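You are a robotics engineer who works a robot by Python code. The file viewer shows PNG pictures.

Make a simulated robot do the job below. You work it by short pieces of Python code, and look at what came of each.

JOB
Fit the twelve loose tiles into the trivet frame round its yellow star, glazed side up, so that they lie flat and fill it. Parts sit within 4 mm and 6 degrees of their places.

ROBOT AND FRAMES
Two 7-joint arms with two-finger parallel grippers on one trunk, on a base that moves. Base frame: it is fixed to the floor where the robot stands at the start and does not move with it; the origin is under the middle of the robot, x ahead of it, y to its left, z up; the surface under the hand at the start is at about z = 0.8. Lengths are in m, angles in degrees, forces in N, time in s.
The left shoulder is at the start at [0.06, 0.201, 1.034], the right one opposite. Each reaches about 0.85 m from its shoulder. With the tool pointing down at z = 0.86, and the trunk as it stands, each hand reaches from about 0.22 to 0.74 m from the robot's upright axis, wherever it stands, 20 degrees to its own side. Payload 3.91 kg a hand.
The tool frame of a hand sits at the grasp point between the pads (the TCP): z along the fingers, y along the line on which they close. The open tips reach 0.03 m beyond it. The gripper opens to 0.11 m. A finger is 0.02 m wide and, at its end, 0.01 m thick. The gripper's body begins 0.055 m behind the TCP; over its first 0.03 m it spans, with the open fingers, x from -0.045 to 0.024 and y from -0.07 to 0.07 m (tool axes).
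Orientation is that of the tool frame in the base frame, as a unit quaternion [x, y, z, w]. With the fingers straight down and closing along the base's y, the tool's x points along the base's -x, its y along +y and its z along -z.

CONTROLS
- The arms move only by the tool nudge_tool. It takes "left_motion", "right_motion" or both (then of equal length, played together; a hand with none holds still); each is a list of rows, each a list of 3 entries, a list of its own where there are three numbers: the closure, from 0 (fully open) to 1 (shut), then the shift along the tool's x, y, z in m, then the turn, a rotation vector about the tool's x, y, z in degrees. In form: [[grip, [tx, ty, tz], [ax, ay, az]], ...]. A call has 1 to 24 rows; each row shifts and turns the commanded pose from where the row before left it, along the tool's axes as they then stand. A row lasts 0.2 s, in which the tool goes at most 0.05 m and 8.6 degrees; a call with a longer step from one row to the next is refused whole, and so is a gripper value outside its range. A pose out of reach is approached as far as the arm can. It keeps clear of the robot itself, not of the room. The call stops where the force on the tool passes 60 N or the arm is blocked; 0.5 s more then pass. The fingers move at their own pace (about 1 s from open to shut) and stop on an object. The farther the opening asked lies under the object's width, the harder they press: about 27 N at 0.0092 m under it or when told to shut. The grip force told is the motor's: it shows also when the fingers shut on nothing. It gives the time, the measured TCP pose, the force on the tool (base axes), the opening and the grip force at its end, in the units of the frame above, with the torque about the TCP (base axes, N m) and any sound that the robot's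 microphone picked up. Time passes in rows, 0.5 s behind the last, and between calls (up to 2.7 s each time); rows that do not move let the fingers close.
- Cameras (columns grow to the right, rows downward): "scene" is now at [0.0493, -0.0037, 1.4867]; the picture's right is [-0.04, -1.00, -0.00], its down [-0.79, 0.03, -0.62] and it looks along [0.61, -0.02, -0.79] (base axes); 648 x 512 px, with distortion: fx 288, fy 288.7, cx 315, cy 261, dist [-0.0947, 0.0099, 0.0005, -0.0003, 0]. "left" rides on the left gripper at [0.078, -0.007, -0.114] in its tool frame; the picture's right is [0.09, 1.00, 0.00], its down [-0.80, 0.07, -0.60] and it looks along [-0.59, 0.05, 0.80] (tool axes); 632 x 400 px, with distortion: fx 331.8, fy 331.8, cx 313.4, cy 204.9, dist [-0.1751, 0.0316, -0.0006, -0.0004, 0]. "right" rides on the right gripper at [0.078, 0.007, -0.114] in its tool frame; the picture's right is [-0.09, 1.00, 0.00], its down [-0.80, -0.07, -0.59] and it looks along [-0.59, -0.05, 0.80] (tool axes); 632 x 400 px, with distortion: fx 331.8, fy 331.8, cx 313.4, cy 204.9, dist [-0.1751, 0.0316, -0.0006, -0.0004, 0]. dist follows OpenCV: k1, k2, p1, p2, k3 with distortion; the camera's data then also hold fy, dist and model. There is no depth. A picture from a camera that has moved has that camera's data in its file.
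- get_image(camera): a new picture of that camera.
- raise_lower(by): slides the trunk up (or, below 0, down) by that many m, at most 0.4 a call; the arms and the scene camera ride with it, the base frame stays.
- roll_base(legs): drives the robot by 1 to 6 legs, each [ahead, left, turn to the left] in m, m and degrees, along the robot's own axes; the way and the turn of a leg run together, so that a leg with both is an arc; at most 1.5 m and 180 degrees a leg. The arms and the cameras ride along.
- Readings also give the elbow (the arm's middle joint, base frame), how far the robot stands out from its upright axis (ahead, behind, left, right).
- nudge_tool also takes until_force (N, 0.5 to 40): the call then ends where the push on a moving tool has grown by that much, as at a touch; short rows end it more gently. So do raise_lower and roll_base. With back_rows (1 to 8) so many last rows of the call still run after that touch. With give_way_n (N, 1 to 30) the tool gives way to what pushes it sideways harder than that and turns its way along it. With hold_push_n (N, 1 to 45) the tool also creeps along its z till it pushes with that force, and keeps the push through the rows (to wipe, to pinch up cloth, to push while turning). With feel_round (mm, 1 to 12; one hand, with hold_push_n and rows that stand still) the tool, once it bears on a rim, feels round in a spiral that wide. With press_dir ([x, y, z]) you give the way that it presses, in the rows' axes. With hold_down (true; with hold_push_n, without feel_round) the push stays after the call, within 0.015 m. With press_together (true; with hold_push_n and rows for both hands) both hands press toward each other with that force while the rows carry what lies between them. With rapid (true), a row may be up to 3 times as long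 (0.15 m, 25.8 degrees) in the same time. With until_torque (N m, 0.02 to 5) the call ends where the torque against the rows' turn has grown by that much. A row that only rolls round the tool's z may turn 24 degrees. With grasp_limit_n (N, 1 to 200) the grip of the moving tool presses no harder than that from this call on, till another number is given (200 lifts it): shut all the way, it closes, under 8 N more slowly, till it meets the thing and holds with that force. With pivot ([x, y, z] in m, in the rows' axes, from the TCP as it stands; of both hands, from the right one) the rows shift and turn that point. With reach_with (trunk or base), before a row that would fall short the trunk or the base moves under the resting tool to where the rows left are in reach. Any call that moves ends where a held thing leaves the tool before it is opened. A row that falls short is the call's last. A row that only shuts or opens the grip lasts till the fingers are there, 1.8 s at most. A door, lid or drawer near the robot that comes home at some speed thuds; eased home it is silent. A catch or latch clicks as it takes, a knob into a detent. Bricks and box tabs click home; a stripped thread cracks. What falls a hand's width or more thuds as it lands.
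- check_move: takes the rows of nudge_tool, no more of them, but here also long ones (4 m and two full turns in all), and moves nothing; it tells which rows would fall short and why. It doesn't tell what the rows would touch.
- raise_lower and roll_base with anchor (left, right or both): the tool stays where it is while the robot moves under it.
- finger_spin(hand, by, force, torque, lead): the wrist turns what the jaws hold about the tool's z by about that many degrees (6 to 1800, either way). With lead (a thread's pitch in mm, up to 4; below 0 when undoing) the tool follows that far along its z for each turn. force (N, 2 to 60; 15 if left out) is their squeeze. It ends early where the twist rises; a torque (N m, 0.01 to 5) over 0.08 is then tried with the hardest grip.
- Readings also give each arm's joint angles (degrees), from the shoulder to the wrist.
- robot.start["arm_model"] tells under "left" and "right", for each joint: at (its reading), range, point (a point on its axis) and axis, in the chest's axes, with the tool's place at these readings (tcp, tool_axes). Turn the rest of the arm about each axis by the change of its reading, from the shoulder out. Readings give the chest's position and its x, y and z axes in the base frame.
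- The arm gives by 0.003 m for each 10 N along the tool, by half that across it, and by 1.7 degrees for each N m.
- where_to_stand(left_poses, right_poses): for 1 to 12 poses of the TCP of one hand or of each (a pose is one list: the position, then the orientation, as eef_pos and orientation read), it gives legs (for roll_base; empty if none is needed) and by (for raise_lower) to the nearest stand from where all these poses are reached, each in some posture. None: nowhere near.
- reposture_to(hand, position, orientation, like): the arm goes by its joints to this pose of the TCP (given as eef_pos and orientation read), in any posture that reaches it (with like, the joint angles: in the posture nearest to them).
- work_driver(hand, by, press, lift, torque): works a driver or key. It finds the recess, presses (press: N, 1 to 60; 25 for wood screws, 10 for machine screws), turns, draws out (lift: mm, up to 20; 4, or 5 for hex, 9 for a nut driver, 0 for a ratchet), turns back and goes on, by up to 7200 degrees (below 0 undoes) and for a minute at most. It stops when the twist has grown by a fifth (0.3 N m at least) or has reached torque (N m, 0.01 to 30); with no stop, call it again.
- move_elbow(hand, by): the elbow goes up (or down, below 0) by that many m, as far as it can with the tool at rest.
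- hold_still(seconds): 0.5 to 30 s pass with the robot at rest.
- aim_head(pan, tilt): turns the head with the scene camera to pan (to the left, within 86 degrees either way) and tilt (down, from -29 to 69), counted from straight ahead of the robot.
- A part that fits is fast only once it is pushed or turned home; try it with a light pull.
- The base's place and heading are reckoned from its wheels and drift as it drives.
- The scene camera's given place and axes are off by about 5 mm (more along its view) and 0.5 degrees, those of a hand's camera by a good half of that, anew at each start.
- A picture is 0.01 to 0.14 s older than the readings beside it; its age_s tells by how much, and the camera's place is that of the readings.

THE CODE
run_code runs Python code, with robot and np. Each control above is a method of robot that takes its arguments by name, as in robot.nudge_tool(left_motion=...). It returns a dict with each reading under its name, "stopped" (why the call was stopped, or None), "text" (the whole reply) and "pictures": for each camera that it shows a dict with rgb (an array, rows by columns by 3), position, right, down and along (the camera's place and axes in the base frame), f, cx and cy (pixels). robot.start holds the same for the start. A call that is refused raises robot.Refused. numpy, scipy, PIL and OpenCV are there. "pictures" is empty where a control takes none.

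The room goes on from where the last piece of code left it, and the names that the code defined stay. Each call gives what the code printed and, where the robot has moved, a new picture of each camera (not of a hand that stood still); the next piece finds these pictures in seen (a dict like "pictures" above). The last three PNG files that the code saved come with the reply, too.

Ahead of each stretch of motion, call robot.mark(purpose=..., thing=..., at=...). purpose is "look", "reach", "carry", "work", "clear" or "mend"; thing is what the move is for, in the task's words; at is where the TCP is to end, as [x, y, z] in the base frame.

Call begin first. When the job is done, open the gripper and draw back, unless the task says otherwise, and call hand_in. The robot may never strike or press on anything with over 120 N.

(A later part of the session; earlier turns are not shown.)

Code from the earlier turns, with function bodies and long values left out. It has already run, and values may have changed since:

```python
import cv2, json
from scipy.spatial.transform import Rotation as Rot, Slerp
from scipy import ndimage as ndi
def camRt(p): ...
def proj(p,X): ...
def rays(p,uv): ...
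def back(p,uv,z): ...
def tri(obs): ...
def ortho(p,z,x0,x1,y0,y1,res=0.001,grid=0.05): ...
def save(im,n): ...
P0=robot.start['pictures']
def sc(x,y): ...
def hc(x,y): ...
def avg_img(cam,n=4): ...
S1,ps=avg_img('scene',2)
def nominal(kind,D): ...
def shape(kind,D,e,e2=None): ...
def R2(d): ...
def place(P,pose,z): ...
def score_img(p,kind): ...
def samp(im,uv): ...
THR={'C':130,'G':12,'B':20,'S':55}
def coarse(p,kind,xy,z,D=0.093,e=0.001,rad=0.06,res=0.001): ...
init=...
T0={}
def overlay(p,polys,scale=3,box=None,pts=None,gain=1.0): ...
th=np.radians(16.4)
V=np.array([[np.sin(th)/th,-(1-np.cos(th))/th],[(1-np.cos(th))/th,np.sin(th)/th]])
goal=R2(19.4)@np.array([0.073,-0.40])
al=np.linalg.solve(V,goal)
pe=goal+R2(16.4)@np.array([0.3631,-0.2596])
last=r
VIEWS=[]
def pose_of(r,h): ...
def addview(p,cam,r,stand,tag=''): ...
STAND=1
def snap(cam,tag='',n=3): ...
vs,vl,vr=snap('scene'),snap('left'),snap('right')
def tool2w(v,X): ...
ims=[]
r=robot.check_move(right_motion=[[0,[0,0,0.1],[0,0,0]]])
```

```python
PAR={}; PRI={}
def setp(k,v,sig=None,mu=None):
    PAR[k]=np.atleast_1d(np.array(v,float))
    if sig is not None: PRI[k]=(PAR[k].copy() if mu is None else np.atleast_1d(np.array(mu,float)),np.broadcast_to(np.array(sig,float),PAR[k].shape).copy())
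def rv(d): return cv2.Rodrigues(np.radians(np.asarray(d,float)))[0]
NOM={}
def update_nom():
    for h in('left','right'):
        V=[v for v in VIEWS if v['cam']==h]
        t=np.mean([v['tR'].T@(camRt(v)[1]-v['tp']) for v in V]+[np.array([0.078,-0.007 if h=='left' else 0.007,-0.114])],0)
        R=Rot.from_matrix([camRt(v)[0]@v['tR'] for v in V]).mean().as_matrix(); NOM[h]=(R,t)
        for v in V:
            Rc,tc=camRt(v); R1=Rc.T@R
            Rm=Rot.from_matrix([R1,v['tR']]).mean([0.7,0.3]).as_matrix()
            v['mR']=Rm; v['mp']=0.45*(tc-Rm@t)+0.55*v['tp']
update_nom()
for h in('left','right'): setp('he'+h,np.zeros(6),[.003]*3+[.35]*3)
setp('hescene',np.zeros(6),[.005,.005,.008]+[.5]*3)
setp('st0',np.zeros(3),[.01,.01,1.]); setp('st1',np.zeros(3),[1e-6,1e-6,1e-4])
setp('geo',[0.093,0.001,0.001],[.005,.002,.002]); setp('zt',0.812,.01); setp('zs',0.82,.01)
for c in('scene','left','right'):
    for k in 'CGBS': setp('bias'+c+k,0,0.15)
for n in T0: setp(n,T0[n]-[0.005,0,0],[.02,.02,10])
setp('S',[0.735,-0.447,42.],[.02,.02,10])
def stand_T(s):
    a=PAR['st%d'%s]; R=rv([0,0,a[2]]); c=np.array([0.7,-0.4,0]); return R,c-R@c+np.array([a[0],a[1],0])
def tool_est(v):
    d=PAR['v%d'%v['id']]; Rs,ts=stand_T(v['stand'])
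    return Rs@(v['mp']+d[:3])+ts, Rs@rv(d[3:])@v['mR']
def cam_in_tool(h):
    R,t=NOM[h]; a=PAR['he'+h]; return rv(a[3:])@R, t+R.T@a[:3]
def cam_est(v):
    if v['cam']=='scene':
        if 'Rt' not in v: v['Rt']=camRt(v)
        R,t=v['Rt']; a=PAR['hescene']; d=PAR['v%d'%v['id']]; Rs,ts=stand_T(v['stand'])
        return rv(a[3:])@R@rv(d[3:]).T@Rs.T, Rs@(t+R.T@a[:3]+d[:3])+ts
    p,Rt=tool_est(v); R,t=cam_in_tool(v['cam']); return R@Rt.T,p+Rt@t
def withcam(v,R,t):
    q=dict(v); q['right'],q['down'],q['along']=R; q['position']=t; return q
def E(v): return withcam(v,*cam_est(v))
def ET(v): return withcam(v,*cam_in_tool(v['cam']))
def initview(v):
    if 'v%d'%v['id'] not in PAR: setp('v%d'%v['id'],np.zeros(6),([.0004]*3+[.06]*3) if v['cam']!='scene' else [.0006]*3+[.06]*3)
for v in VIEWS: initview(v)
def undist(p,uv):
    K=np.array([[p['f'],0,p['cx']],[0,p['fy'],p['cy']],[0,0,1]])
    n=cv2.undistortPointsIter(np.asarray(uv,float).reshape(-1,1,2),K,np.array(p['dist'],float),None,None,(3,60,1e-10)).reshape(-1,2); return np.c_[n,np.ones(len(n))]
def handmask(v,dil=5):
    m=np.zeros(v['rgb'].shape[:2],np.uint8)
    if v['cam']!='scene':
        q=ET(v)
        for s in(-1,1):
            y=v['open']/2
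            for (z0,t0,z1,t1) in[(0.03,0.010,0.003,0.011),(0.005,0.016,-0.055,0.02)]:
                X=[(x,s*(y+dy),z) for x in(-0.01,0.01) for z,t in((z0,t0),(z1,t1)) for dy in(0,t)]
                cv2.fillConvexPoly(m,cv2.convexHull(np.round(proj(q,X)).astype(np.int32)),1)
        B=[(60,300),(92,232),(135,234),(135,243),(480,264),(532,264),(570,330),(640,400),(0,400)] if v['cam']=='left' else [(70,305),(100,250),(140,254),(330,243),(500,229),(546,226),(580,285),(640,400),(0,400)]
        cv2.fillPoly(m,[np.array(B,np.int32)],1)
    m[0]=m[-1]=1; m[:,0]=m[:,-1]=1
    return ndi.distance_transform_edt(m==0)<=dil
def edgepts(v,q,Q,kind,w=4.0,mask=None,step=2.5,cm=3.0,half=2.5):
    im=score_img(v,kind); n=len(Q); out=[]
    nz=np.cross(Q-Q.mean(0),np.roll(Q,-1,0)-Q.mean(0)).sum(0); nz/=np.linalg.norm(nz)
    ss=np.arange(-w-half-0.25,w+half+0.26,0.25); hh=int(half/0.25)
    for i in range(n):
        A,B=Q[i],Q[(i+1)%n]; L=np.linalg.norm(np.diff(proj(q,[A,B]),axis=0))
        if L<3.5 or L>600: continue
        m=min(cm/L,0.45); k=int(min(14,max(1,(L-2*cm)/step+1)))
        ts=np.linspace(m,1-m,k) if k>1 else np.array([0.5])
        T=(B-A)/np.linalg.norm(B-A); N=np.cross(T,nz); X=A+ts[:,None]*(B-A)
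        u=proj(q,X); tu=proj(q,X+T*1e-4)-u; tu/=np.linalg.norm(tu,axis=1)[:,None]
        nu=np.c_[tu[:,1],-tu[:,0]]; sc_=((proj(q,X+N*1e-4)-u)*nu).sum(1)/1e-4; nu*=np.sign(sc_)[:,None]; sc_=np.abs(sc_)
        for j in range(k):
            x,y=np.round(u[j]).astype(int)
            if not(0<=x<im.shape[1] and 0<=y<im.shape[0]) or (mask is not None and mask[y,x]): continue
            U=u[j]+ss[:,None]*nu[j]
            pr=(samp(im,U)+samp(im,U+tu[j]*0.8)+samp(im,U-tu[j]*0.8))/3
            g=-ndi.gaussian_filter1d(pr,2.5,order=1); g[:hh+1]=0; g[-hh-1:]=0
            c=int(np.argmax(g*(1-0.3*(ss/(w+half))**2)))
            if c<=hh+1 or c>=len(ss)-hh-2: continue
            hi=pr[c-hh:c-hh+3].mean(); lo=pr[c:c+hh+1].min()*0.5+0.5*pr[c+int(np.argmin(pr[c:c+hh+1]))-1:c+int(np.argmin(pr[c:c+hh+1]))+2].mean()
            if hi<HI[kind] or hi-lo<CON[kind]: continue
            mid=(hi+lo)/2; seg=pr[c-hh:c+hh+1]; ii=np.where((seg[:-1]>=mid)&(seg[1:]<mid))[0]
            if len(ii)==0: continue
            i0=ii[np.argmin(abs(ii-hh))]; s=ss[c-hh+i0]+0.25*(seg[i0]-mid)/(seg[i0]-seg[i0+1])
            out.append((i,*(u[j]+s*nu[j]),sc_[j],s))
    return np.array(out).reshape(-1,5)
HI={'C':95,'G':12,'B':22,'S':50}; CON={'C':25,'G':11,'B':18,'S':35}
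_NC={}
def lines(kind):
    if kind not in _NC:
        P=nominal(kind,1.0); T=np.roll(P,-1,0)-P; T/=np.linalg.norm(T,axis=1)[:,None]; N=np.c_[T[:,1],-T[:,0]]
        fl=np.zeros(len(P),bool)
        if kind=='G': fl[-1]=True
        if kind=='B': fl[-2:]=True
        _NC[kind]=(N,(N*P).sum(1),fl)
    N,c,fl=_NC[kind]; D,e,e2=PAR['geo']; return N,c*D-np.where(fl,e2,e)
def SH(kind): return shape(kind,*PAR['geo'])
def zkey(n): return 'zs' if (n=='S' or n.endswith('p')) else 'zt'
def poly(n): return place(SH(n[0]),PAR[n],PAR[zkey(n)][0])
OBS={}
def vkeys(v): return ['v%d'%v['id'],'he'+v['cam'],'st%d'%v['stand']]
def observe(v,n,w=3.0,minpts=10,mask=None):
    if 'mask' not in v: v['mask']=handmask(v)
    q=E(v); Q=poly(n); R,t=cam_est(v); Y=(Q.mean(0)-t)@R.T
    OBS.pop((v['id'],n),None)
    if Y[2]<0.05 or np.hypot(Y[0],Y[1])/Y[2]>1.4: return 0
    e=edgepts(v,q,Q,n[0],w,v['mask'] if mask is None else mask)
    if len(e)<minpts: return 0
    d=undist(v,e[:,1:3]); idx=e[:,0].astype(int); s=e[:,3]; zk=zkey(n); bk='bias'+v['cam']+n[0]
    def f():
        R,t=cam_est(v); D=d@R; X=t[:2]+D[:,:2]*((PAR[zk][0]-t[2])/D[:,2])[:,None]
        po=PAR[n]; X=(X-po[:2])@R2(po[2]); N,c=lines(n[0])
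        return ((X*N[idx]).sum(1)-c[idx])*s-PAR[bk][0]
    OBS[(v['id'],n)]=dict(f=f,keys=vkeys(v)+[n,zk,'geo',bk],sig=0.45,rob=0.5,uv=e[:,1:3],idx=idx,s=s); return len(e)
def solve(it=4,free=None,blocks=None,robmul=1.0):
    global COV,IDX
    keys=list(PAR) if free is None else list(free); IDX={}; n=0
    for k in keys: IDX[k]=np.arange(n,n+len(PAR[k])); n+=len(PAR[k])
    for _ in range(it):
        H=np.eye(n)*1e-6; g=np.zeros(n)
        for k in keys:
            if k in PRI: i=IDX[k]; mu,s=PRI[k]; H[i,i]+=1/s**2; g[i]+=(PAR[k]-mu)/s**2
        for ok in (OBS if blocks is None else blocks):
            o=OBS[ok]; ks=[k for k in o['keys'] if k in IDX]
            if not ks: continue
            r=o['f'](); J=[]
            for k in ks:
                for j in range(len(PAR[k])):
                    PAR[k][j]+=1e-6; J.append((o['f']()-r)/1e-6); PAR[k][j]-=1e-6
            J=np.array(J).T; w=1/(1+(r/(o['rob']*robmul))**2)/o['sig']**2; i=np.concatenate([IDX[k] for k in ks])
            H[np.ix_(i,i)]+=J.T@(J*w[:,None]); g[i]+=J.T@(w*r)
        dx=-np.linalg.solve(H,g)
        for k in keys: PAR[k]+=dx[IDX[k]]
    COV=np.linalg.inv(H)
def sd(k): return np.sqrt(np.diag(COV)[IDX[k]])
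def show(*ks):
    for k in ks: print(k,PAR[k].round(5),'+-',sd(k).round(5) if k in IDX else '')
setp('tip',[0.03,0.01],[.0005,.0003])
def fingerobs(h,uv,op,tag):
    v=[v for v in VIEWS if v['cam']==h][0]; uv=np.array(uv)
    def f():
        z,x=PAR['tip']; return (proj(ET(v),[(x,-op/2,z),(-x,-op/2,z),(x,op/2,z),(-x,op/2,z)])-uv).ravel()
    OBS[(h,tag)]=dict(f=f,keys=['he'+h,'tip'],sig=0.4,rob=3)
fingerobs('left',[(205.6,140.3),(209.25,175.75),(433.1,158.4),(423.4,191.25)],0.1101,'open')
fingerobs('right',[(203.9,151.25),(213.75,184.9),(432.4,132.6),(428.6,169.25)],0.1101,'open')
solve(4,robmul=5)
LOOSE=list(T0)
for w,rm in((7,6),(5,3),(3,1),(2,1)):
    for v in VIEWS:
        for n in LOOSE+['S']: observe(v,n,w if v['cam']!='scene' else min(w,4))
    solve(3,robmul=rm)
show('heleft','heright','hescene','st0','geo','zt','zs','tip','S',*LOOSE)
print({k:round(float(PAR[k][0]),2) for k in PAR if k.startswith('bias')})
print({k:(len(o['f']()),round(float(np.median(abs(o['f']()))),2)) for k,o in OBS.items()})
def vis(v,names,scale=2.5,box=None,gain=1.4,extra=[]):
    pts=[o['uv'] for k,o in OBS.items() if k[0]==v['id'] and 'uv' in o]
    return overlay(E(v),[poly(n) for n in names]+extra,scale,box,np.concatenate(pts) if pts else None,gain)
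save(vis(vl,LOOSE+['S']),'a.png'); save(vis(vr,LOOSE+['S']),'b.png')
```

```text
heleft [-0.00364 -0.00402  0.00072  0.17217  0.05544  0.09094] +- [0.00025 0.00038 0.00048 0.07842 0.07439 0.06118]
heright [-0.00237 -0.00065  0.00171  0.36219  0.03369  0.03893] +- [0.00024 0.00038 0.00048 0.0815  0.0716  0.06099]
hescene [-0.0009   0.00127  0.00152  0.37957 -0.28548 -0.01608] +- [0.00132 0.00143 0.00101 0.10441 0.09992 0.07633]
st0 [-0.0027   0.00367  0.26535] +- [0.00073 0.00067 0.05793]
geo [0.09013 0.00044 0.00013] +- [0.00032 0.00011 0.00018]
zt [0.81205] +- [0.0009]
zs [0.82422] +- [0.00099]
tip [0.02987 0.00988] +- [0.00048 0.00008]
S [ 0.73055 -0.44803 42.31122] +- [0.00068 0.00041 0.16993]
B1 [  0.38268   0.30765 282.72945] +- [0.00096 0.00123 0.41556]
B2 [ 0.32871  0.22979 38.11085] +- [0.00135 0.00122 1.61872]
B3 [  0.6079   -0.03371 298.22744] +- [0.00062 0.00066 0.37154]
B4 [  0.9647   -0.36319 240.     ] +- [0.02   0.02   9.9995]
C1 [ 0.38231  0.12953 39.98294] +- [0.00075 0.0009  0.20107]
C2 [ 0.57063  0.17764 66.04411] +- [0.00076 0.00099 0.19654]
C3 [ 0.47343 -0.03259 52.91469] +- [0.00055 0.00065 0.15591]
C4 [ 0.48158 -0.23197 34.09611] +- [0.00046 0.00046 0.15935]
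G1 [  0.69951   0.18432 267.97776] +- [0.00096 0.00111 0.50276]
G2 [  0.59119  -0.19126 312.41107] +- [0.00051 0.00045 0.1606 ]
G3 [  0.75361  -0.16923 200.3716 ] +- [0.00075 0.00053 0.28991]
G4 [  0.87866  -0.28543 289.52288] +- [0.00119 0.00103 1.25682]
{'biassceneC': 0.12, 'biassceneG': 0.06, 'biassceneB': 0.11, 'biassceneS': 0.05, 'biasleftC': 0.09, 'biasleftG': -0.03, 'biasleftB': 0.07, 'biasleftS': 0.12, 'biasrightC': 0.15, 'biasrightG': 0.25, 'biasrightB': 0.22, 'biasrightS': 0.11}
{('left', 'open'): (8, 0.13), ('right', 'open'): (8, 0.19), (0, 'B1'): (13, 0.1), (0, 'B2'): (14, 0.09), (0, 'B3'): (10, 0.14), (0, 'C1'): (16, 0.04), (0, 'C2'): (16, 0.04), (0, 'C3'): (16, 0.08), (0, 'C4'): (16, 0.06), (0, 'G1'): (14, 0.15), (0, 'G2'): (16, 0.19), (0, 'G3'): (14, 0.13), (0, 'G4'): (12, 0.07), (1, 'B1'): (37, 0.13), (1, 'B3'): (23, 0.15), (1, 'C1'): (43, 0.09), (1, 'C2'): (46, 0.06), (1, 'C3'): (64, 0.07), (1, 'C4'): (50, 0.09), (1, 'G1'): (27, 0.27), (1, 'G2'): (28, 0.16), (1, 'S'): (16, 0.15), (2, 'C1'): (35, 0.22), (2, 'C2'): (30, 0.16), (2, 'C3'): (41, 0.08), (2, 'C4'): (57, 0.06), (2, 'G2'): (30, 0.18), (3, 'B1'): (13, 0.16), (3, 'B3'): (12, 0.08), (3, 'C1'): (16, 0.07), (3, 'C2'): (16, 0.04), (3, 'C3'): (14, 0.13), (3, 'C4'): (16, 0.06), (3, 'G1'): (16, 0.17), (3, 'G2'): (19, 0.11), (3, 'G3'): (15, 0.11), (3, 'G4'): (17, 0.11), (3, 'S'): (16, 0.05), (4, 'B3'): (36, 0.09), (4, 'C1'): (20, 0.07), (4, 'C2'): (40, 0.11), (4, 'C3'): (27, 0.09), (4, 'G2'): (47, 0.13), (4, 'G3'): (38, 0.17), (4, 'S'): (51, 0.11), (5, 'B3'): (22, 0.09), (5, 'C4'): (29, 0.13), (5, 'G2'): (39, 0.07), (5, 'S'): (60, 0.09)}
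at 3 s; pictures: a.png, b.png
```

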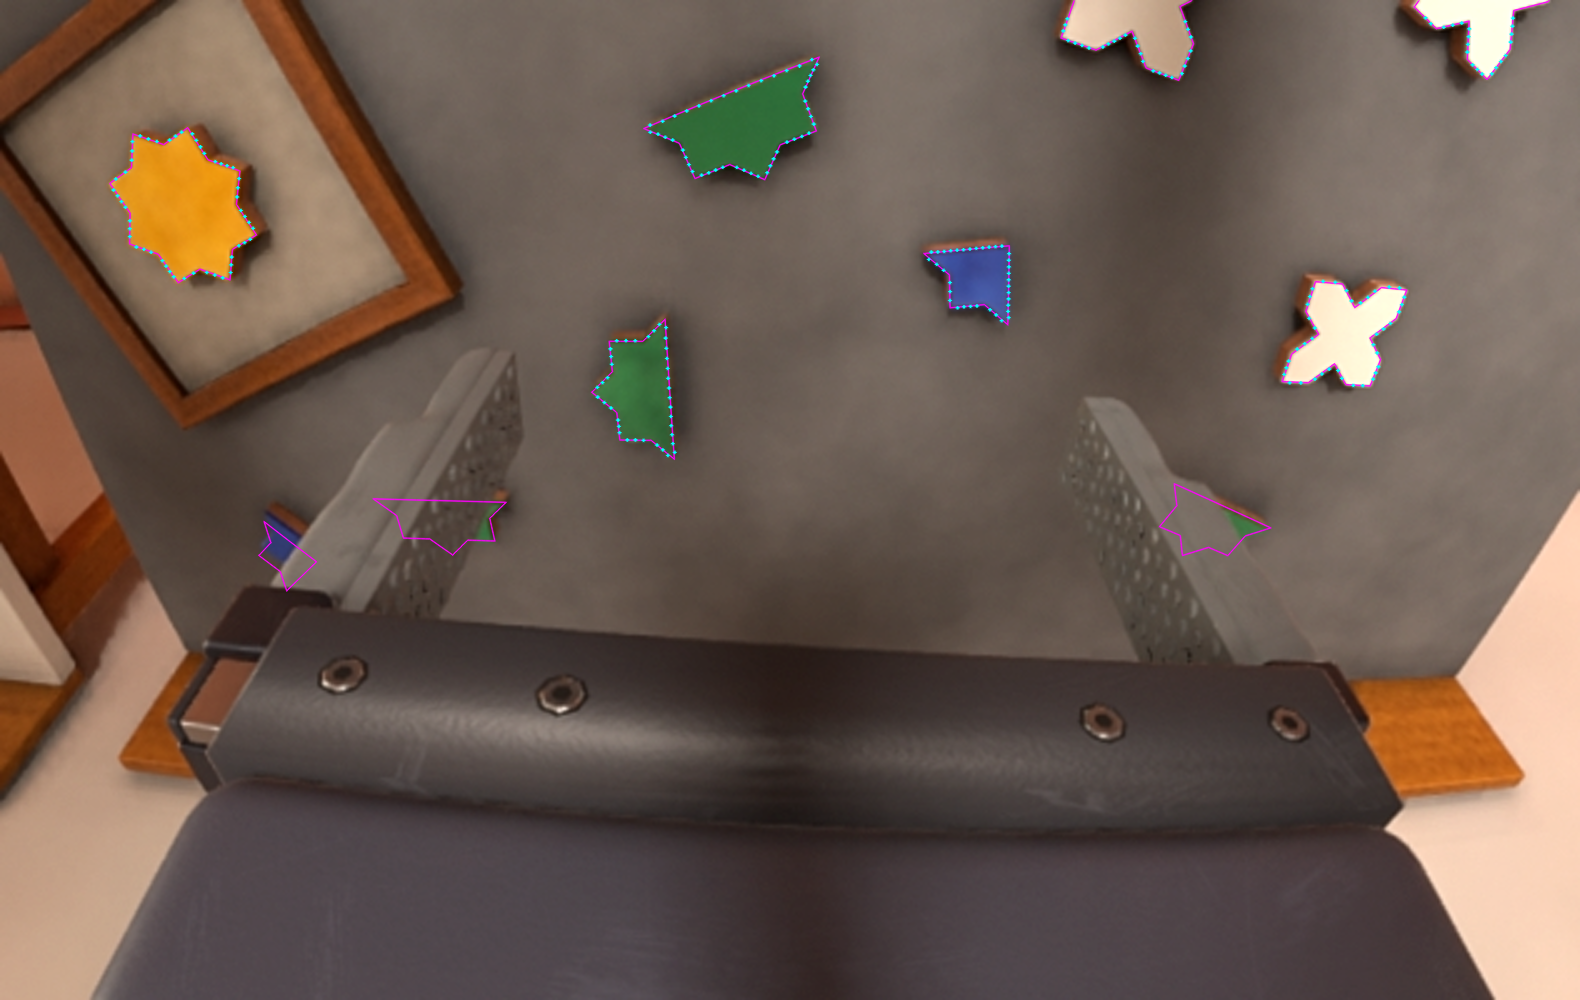

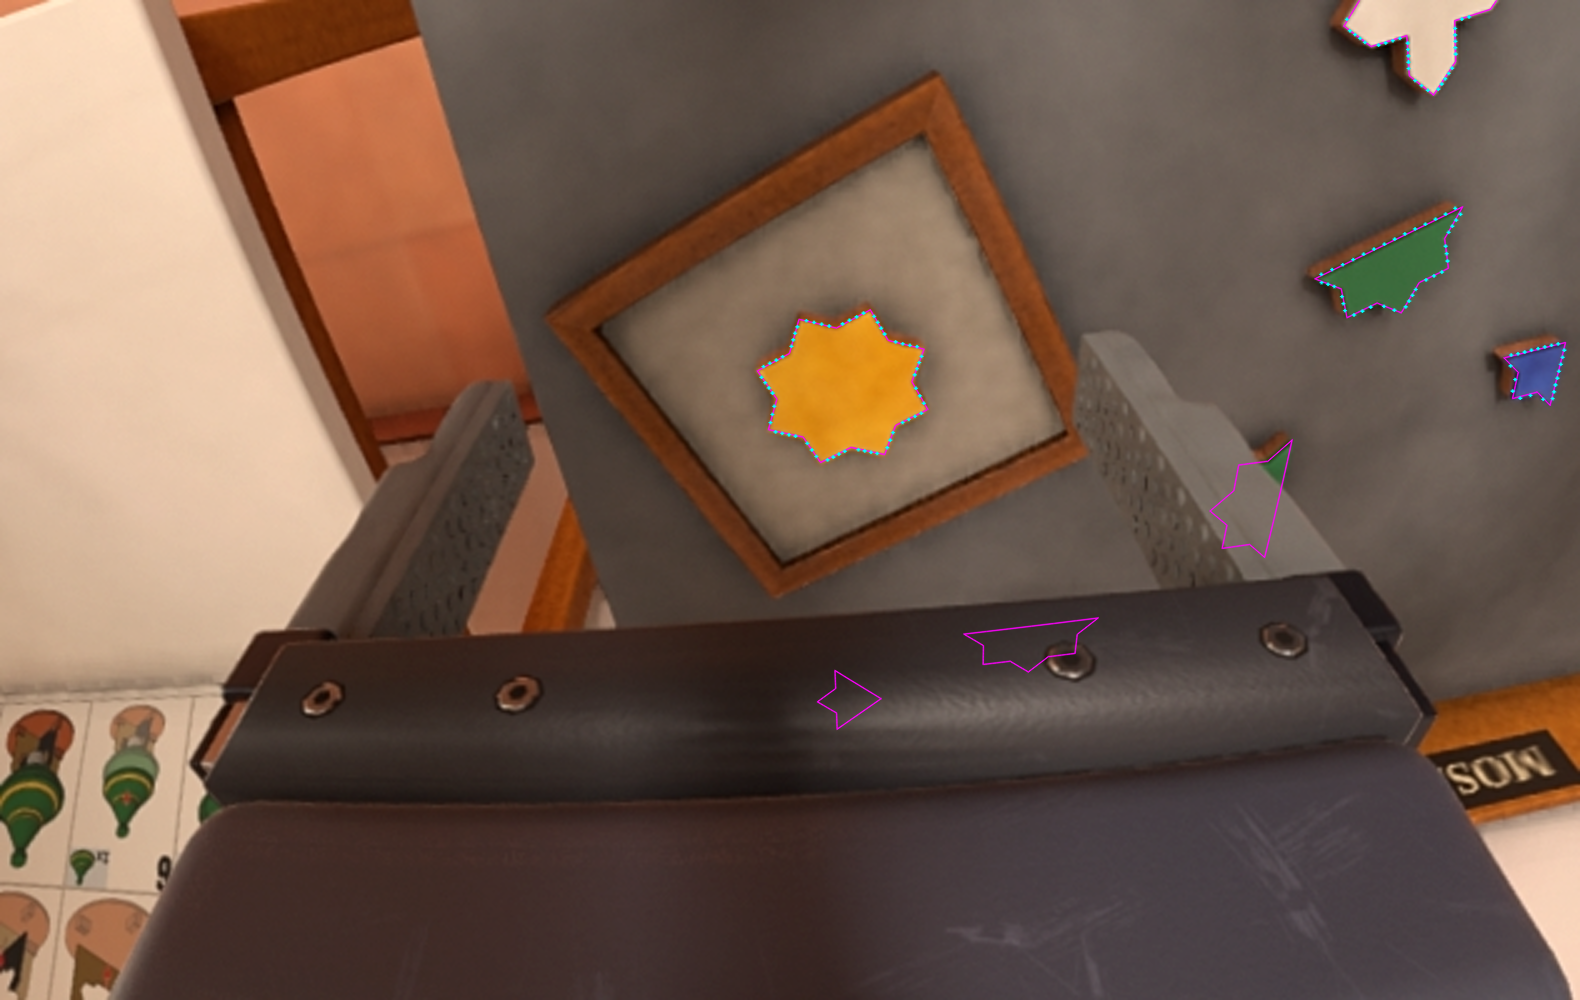

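```python
for v in (VIEWS[0],vs): print(coarse(E(v),'B',(0.96,-0.385),0.812,D=0.09,e=0.0))
setp('B4',coarse(E(vs),'B',(0.96,-0.385),0.812,D=0.09,e=0.0)[1],[.02,.02,10])
save(np.hstack([np.clip(ortho(E(v),0.812,0.90,1.02,-0.44,-0.32,0.00025,0.02)*1.8,0,255).astype(np.uint8) for v in (VIEWS[0],vs,vl)]),'a.png')
def F2W(xy,z): 
    xy=np.asarray(xy,float); W=xy@R2(PAR['S'][2]).T+PAR['S'][:2]; return np.concatenate([W,np.broadcast_to(z,W.shape[:-1])[...,None]],-1)
def fortho(v,z,cx=0,cy=0,rad=0.12,res=0.0003,gain=1.5):
    g=np.arange(rad,-rad,-res); X,Y=np.meshgrid(cx+g,cy+g,indexing='ij')
    uv=proj(E(v),F2W(np.stack([X,Y],-1),z)).astype(np.float32)
    return np.clip(cv2.remap(v.get('rgbf',v['rgb']).astype(np.float32),uv[...,0],uv[...,1],cv2.INTER_CUBIC)*gain,0,255).astype(np.uint8)
def rimprof(v,side,z,t0=-0.05,t1=0.05,d=np.arange(0.075,0.135,0.0002)):
    t=np.linspace(t0,t1,60); Dd,Tt=np.meshgrid(d,t,indexing='ij'); uv=proj(E(v),F2W(np.stack([Dd,Tt],-1)@R2(90*side).T,z))
    ok=(samp(v['mask'].astype(float),uv)<0.1)
    f=v.get('rgbf',v['rgb']).astype(float)
    return d,np.stack([(samp(f[...,c],uv)*ok).sum(1)/np.maximum(ok.sum(1),1) for c in range(3)],1)
def plot(x,ys,W=900,H=230,ymax=160,title='',xs=1000,tick=2):
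    im=np.full((H,W,3),255,np.uint8); X=(x-x[0])/(x[-1]-x[0])*(W-1)
    for m in np.arange(np.ceil(x[0]*xs/tick)*tick,x[-1]*xs,tick):
        c=int((m/xs-x[0])/(x[-1]-x[0])*(W-1)); cv2.line(im,(c,0),(c,H),(220,220,220),1); cv2.putText(im,'%g'%m,(c-10,H-3),0,0.33,(0,0,0),1)
    for y,col in zip(ys.T,[(255,0,0),(0,160,0),(0,0,255)]): cv2.polylines(im,[np.round(np.c_[X,H-12-y/ymax*(H-12)]*16).astype(np.int32)],False,col,1,cv2.LINE_AA,4)
    cv2.putText(im,title,(5,14),0,0.5,(0,0,0),1); return im
rows=[]
for side in range(4):
    row=[]
    for v in(vl,vr):
        t=cam_est(v)[1]; c=(t[:2]-PAR['S'][:2])@R2(PAR['S'][2]+90*side)
        d,pr=rimprof(v,side,0.818); row.append(plot(d,pr,title=f"{v['cam']} side {side} slope {(0.09-c[0])/(t[2]-0.818):.3f}"))
    rows.append(np.hstack(row))
save(np.vstack(rows),'b.png')
save(np.hstack([fortho(v,0.818) for v in(vl,vr)]),'c.png')
```

```text
(np.float64(0.7978142076502732), array([  0.95346354,  -0.35981329, 238.        ]))
(np.float64(0.726027397260274), array([  0.95264895,  -0.35977708, 242.        ]))
at 3 s; pictures: a.png, b.png, c.png
```

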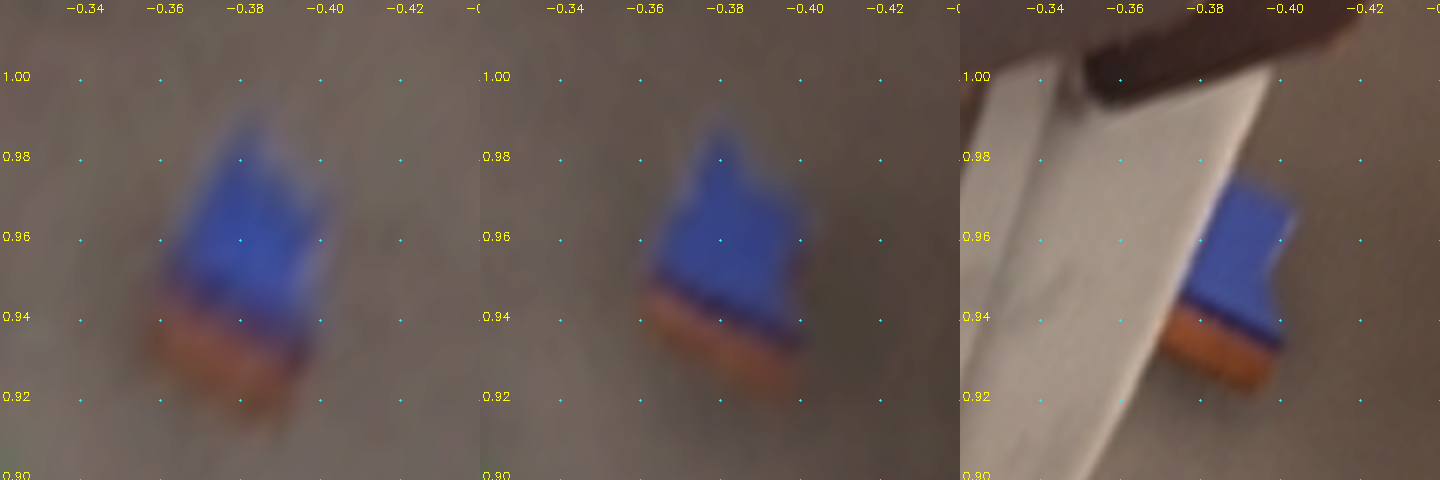

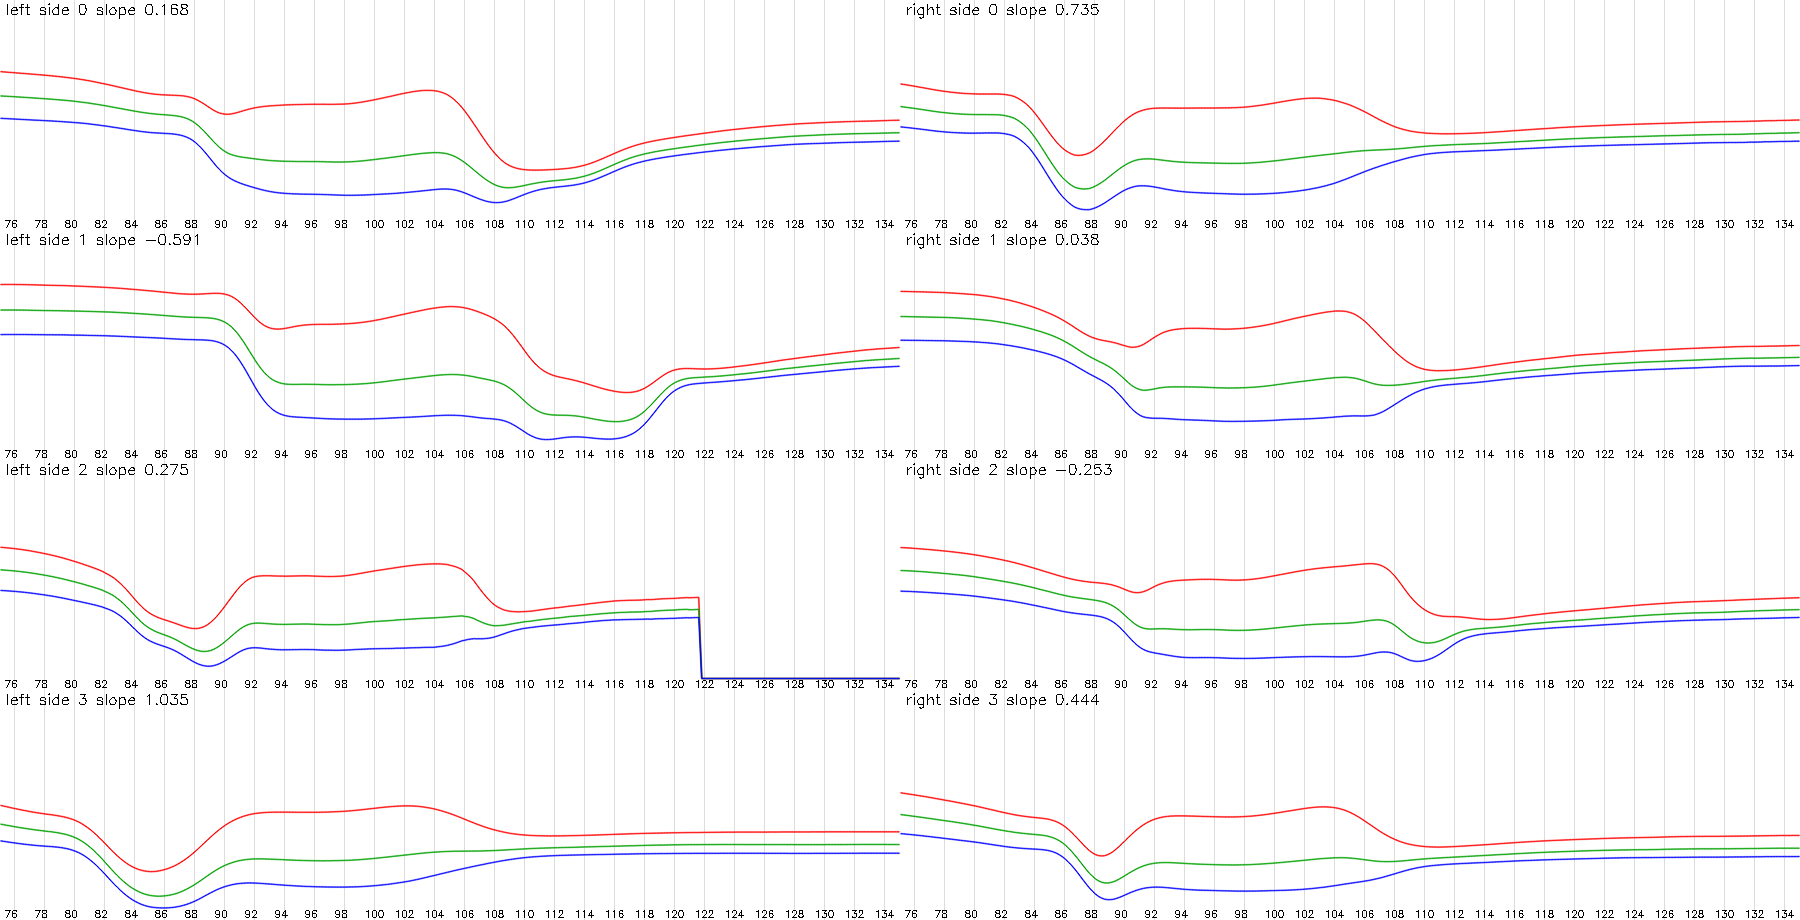

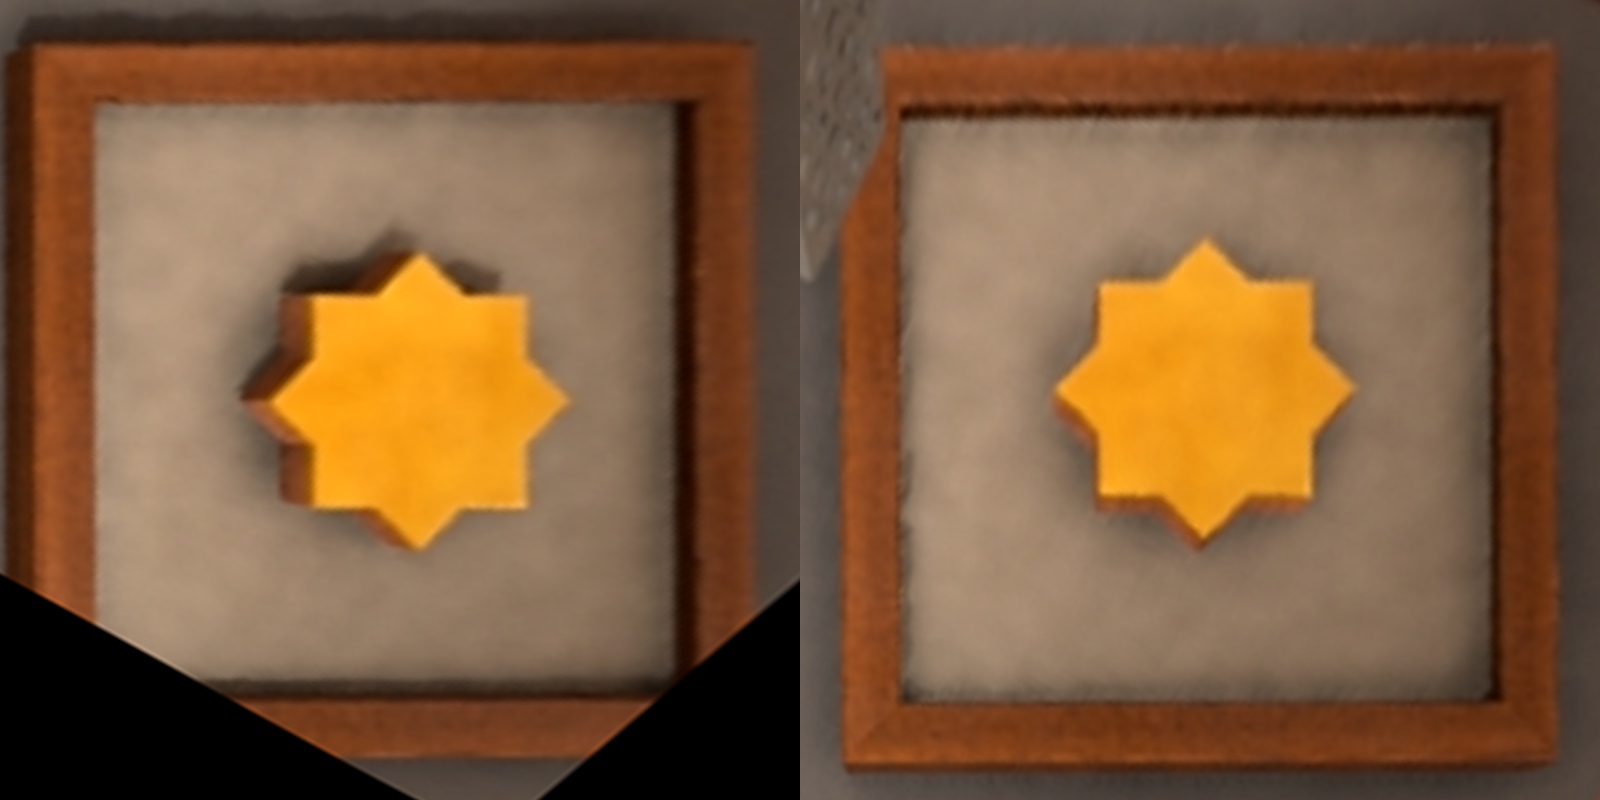

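```python
def Rpsi(psi): return rv([0,0,psi])@np.diag([-1.,1,-1])
def psi_of(R): return np.degrees(np.arctan2(-R[0,1],R[1,1]))
def wrap(a): return (a+180)%360-180
def tilt_of(R): return np.degrees(R[:2,2])
CUR={'left':tool_est(vl),'right':tool_est(vr)}; GRIP={'left':0.,'right':0.}
def g_of(op): return float(np.clip(1-op/0.11,0,1))
def trap(s,a=0.25):
    s=np.clip(s,0,1); vm=1/(1-a)
    return np.where(s<a,vm*s*s/(2*a),np.where(s>1-a,1-vm*(1-s)**2/(2*a),vm*(s-a/2)))
def rows_from(h,poses,grips):
    p,R=CUR[h]; rows=[]
    for (q,Q),g in zip(poses,grips):
        rows.append([float(g),[float(x) for x in R.T@(q-p)],[float(x) for x in Rot.from_matrix(R.T@Q).as_rotvec(degrees=True)]]); p,R=q,Q
    return rows
def arc(h,p1,psi1,op=None,up=0.0,bump=0.02,N=None,dpsi=None):
    """straight up by `up` first, then a smooth arc to p1, turning and opening on the way"""
    p0,R0=CUR[h]; p1=np.array(p1,float); psi0=psi_of(R0); d=wrap(psi1-psi0) if dpsi is None else dpsi
    pre=[(p0+[0,0,up*f],R0) for f in(0.3,1.0)] if up>0 else []
    pa=p0+[0,0,up]; g0=GRIP[h]; g1=g0 if op is None else g_of(op)
    for n in ([N-len(pre)] if N else range(4,60)):
        s=np.arange(1,n+1)/n; u=trap(s); w=trap(s,0.15)
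        P=pa+u[:,None]*(p1-pa); P[:,2]+=bump*np.sin(np.pi*s**0.8)
        poses=pre+[(P[i],Rpsi(psi0+d*w[i])) for i in range(n)]
        grips=[g0]*len(pre)+[g1]*n
        rows=rows_from(h,poses,grips)
        if max(np.linalg.norm(r[1]) for r in rows)<0.048 and max(np.linalg.norm(r[2]) for r in rows)<8.4: break
    return dict(h=h,rows=rows,end=poses[-1],g=grips[-1])
LOG=[]
def run(*plans,check=True,**kw):
    global last
    a={p['h']+'_motion':p['rows'] for p in plans}
    if check:
        c=robot.check_move(**a)
        if 'every row is in reach' not in c['text']: raise RuntimeError(c['text'])
    r=robot.nudge_tool(**a,**kw); last=r; Rs,ts=stand_T(STAND)
    for p in plans:
        h=p['h']; GRIP[h]=p['g']; mp,mR=pose_of(r,h); mp=Rs@mp+ts; mR=Rs@mR
        CUR[h]=p['end'] if not r['stopped'] else (mp,mR)
        print(f"{h} t={r['time']} rows={len(p['rows'])} pos {mp.round(4)} err mm {((mp-p['end'][0])*1000).round(1)} rot err {Rot.from_matrix(mR@p['end'][1].T).as_rotvec(degrees=True).round(2)} F {r[h+'_wrist_force']} open {r[h+'_opening']} gf {r[h+'_grasp_force']} q {r[h+'_joint angles']} chest z {r['chest position'][2]}")
    if r['stopped']: print('STOPPED:',r['stopped'])
    ex={k:v for k,v in r.items() if k not in robot.start}
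    if ex: print(ex)
    LOG.append({k:v for k,v in r.items() if k!='pictures'}); return r
WID={'G':0.0627,'B':0.031,'C':0.056}
def grasp_of(n,rel):
    po=PAR[n]; k=n[0]
    g={'G':(0,0.0245),'C':(0,0),'B':(0.0159,0.0245) if rel%180==90 else (0.0245,0.0159)}[k]
    return po[:2]+R2(po[2])@np.array(g), wrap(po[2]+rel)
def reach_plan(h,n,rel,up=0.0,bump=0.02,N=None,dpsi=None):
    xy,psi=grasp_of(n,rel); return arc(h,[*xy,PAR['zt'][0]+0.03+0.022],psi,{'G':0.080,'B':0.048,'C':0.076}[n[0]],up,bump,N,dpsi)
def look(h,names,tag='',ws=((6,4),(3,1),(2,1)),full=True):
    v=snap(h,tag); update_nom(); initview(v)
    for w,rm in ws:
        for n in names: observe(v,n,w)
        solve(2,robmul=rm) if full else solve(2,free=['v%d'%v['id']],robmul=rm)
    old=CUR[h]; CUR[h]=tool_est(v)
    print(h,'view',v['id'],'est-cmd mm',((CUR[h][0]-old[0])*1000).round(2),Rot.from_matrix(CUR[h][1]@old[1].T).as_rotvec(degrees=True).round(2),'delta',(PAR['v%d'%v['id']]*([1000]*3+[1]*3)).round(2),{k[1]:(len(o['f']()),round(float(np.median(abs(o['f']()))),2)) for k,o in OBS.items() if k[0]==v['id']})
    return v
pl=reach_plan('left','B2',0,bump=0.04); pr=reach_plan('right','G2',90,bump=0.04,N=len(pl['rows']))
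robot.mark(purpose='reach',thing='green half-star tile (left hand: blue corner tile)',at=[float(x) for x in pr['end'][0]-[0,0,0.03]])
run(pl,pr)
v1=look('right',LOOSE+['S'],'hover G2'); v2=look('left',LOOSE,'hover B2')
show('heleft','heright','geo','zt','zs','G2','B2')
save(vis(v1,LOOSE),'a.png'); save(vis(v2,LOOSE),'b.png')
```

```text
left t=7.4 rows=17 pos [0.3384 0.2583 0.8645] err mm [0.2 0.9 0.5] rot err [ 0.07  0.15 -0.3 ] F [0.1, -0.2, -0.5] open 0.0486 gf 0.0 q [30.1, 24.2, -27.8, 98.9, -1.1, 42.8, -32.0] chest z 1.032
right t=7.4 rows=17 pos [ 0.6072 -0.1748  0.8647] err mm [-2.1 -0.1  0.7] rot err [-0.21 -0.08 -0.11] F [-0.2, -0.5, 0.1] open 0.0797 gf 0.1 q [-30.4, 54.0, 4.7, 89.9, -26.8, 51.0, 27.4] chest z 1.032
{"left joints allow a turn about the tool's z of": [160.0, -250.0], "right joints allow a turn about the tool's z of": [200.0, -220.0]}
right view 6 est-cmd mm [-1.35  0.12  0.19] [-0.22 -0.12 -0.03] delta [ 0.2  -0.23 -0.22 -0.04 -0.01  0.07] {'C2': (16, 0.19), 'C3': (52, 0.17), 'G2': (101, 0.07), 'G4': (28, 0.49)}
left view 7 est-cmd mm [0.38 1.08 0.03] [ 0.07  0.32 -0.29] delta [ 0.18 -0.36 -0.08  0.05  0.11 -0.07] {'B1': (31, 0.27), 'B2': (71, 0.26), 'C1': (146, 0.12), 'C2': (41, 0.14), 'G1': (12, 0.13)}
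heleft [-0.00418 -0.00385  0.0003   0.11824  0.00904 -0.01858] +- [0.00019 0.00034 0.00047 0.05553 0.05218 0.04611]
heright [-0.00246 -0.0008   0.00139  0.28524  0.01168  0.06181] +- [0.00019 0.00034 0.00047 0.05585 0.05068 0.0455 ]
geo [0.09014 0.00055 0.00017] +- [0.00018 0.00005 0.00008]
zt [0.81189] +- [0.0006]
zs [0.82385] +- [0.00071]
G2 [  0.59071  -0.19098 312.48786] +- [0.0003  0.00025 0.07763]
B2 [ 0.32811  0.23079 38.10615] +- [0.00036 0.00041 0.1364 ]
at 7 s; pictures: scene, right, left, a.png, b.png
```

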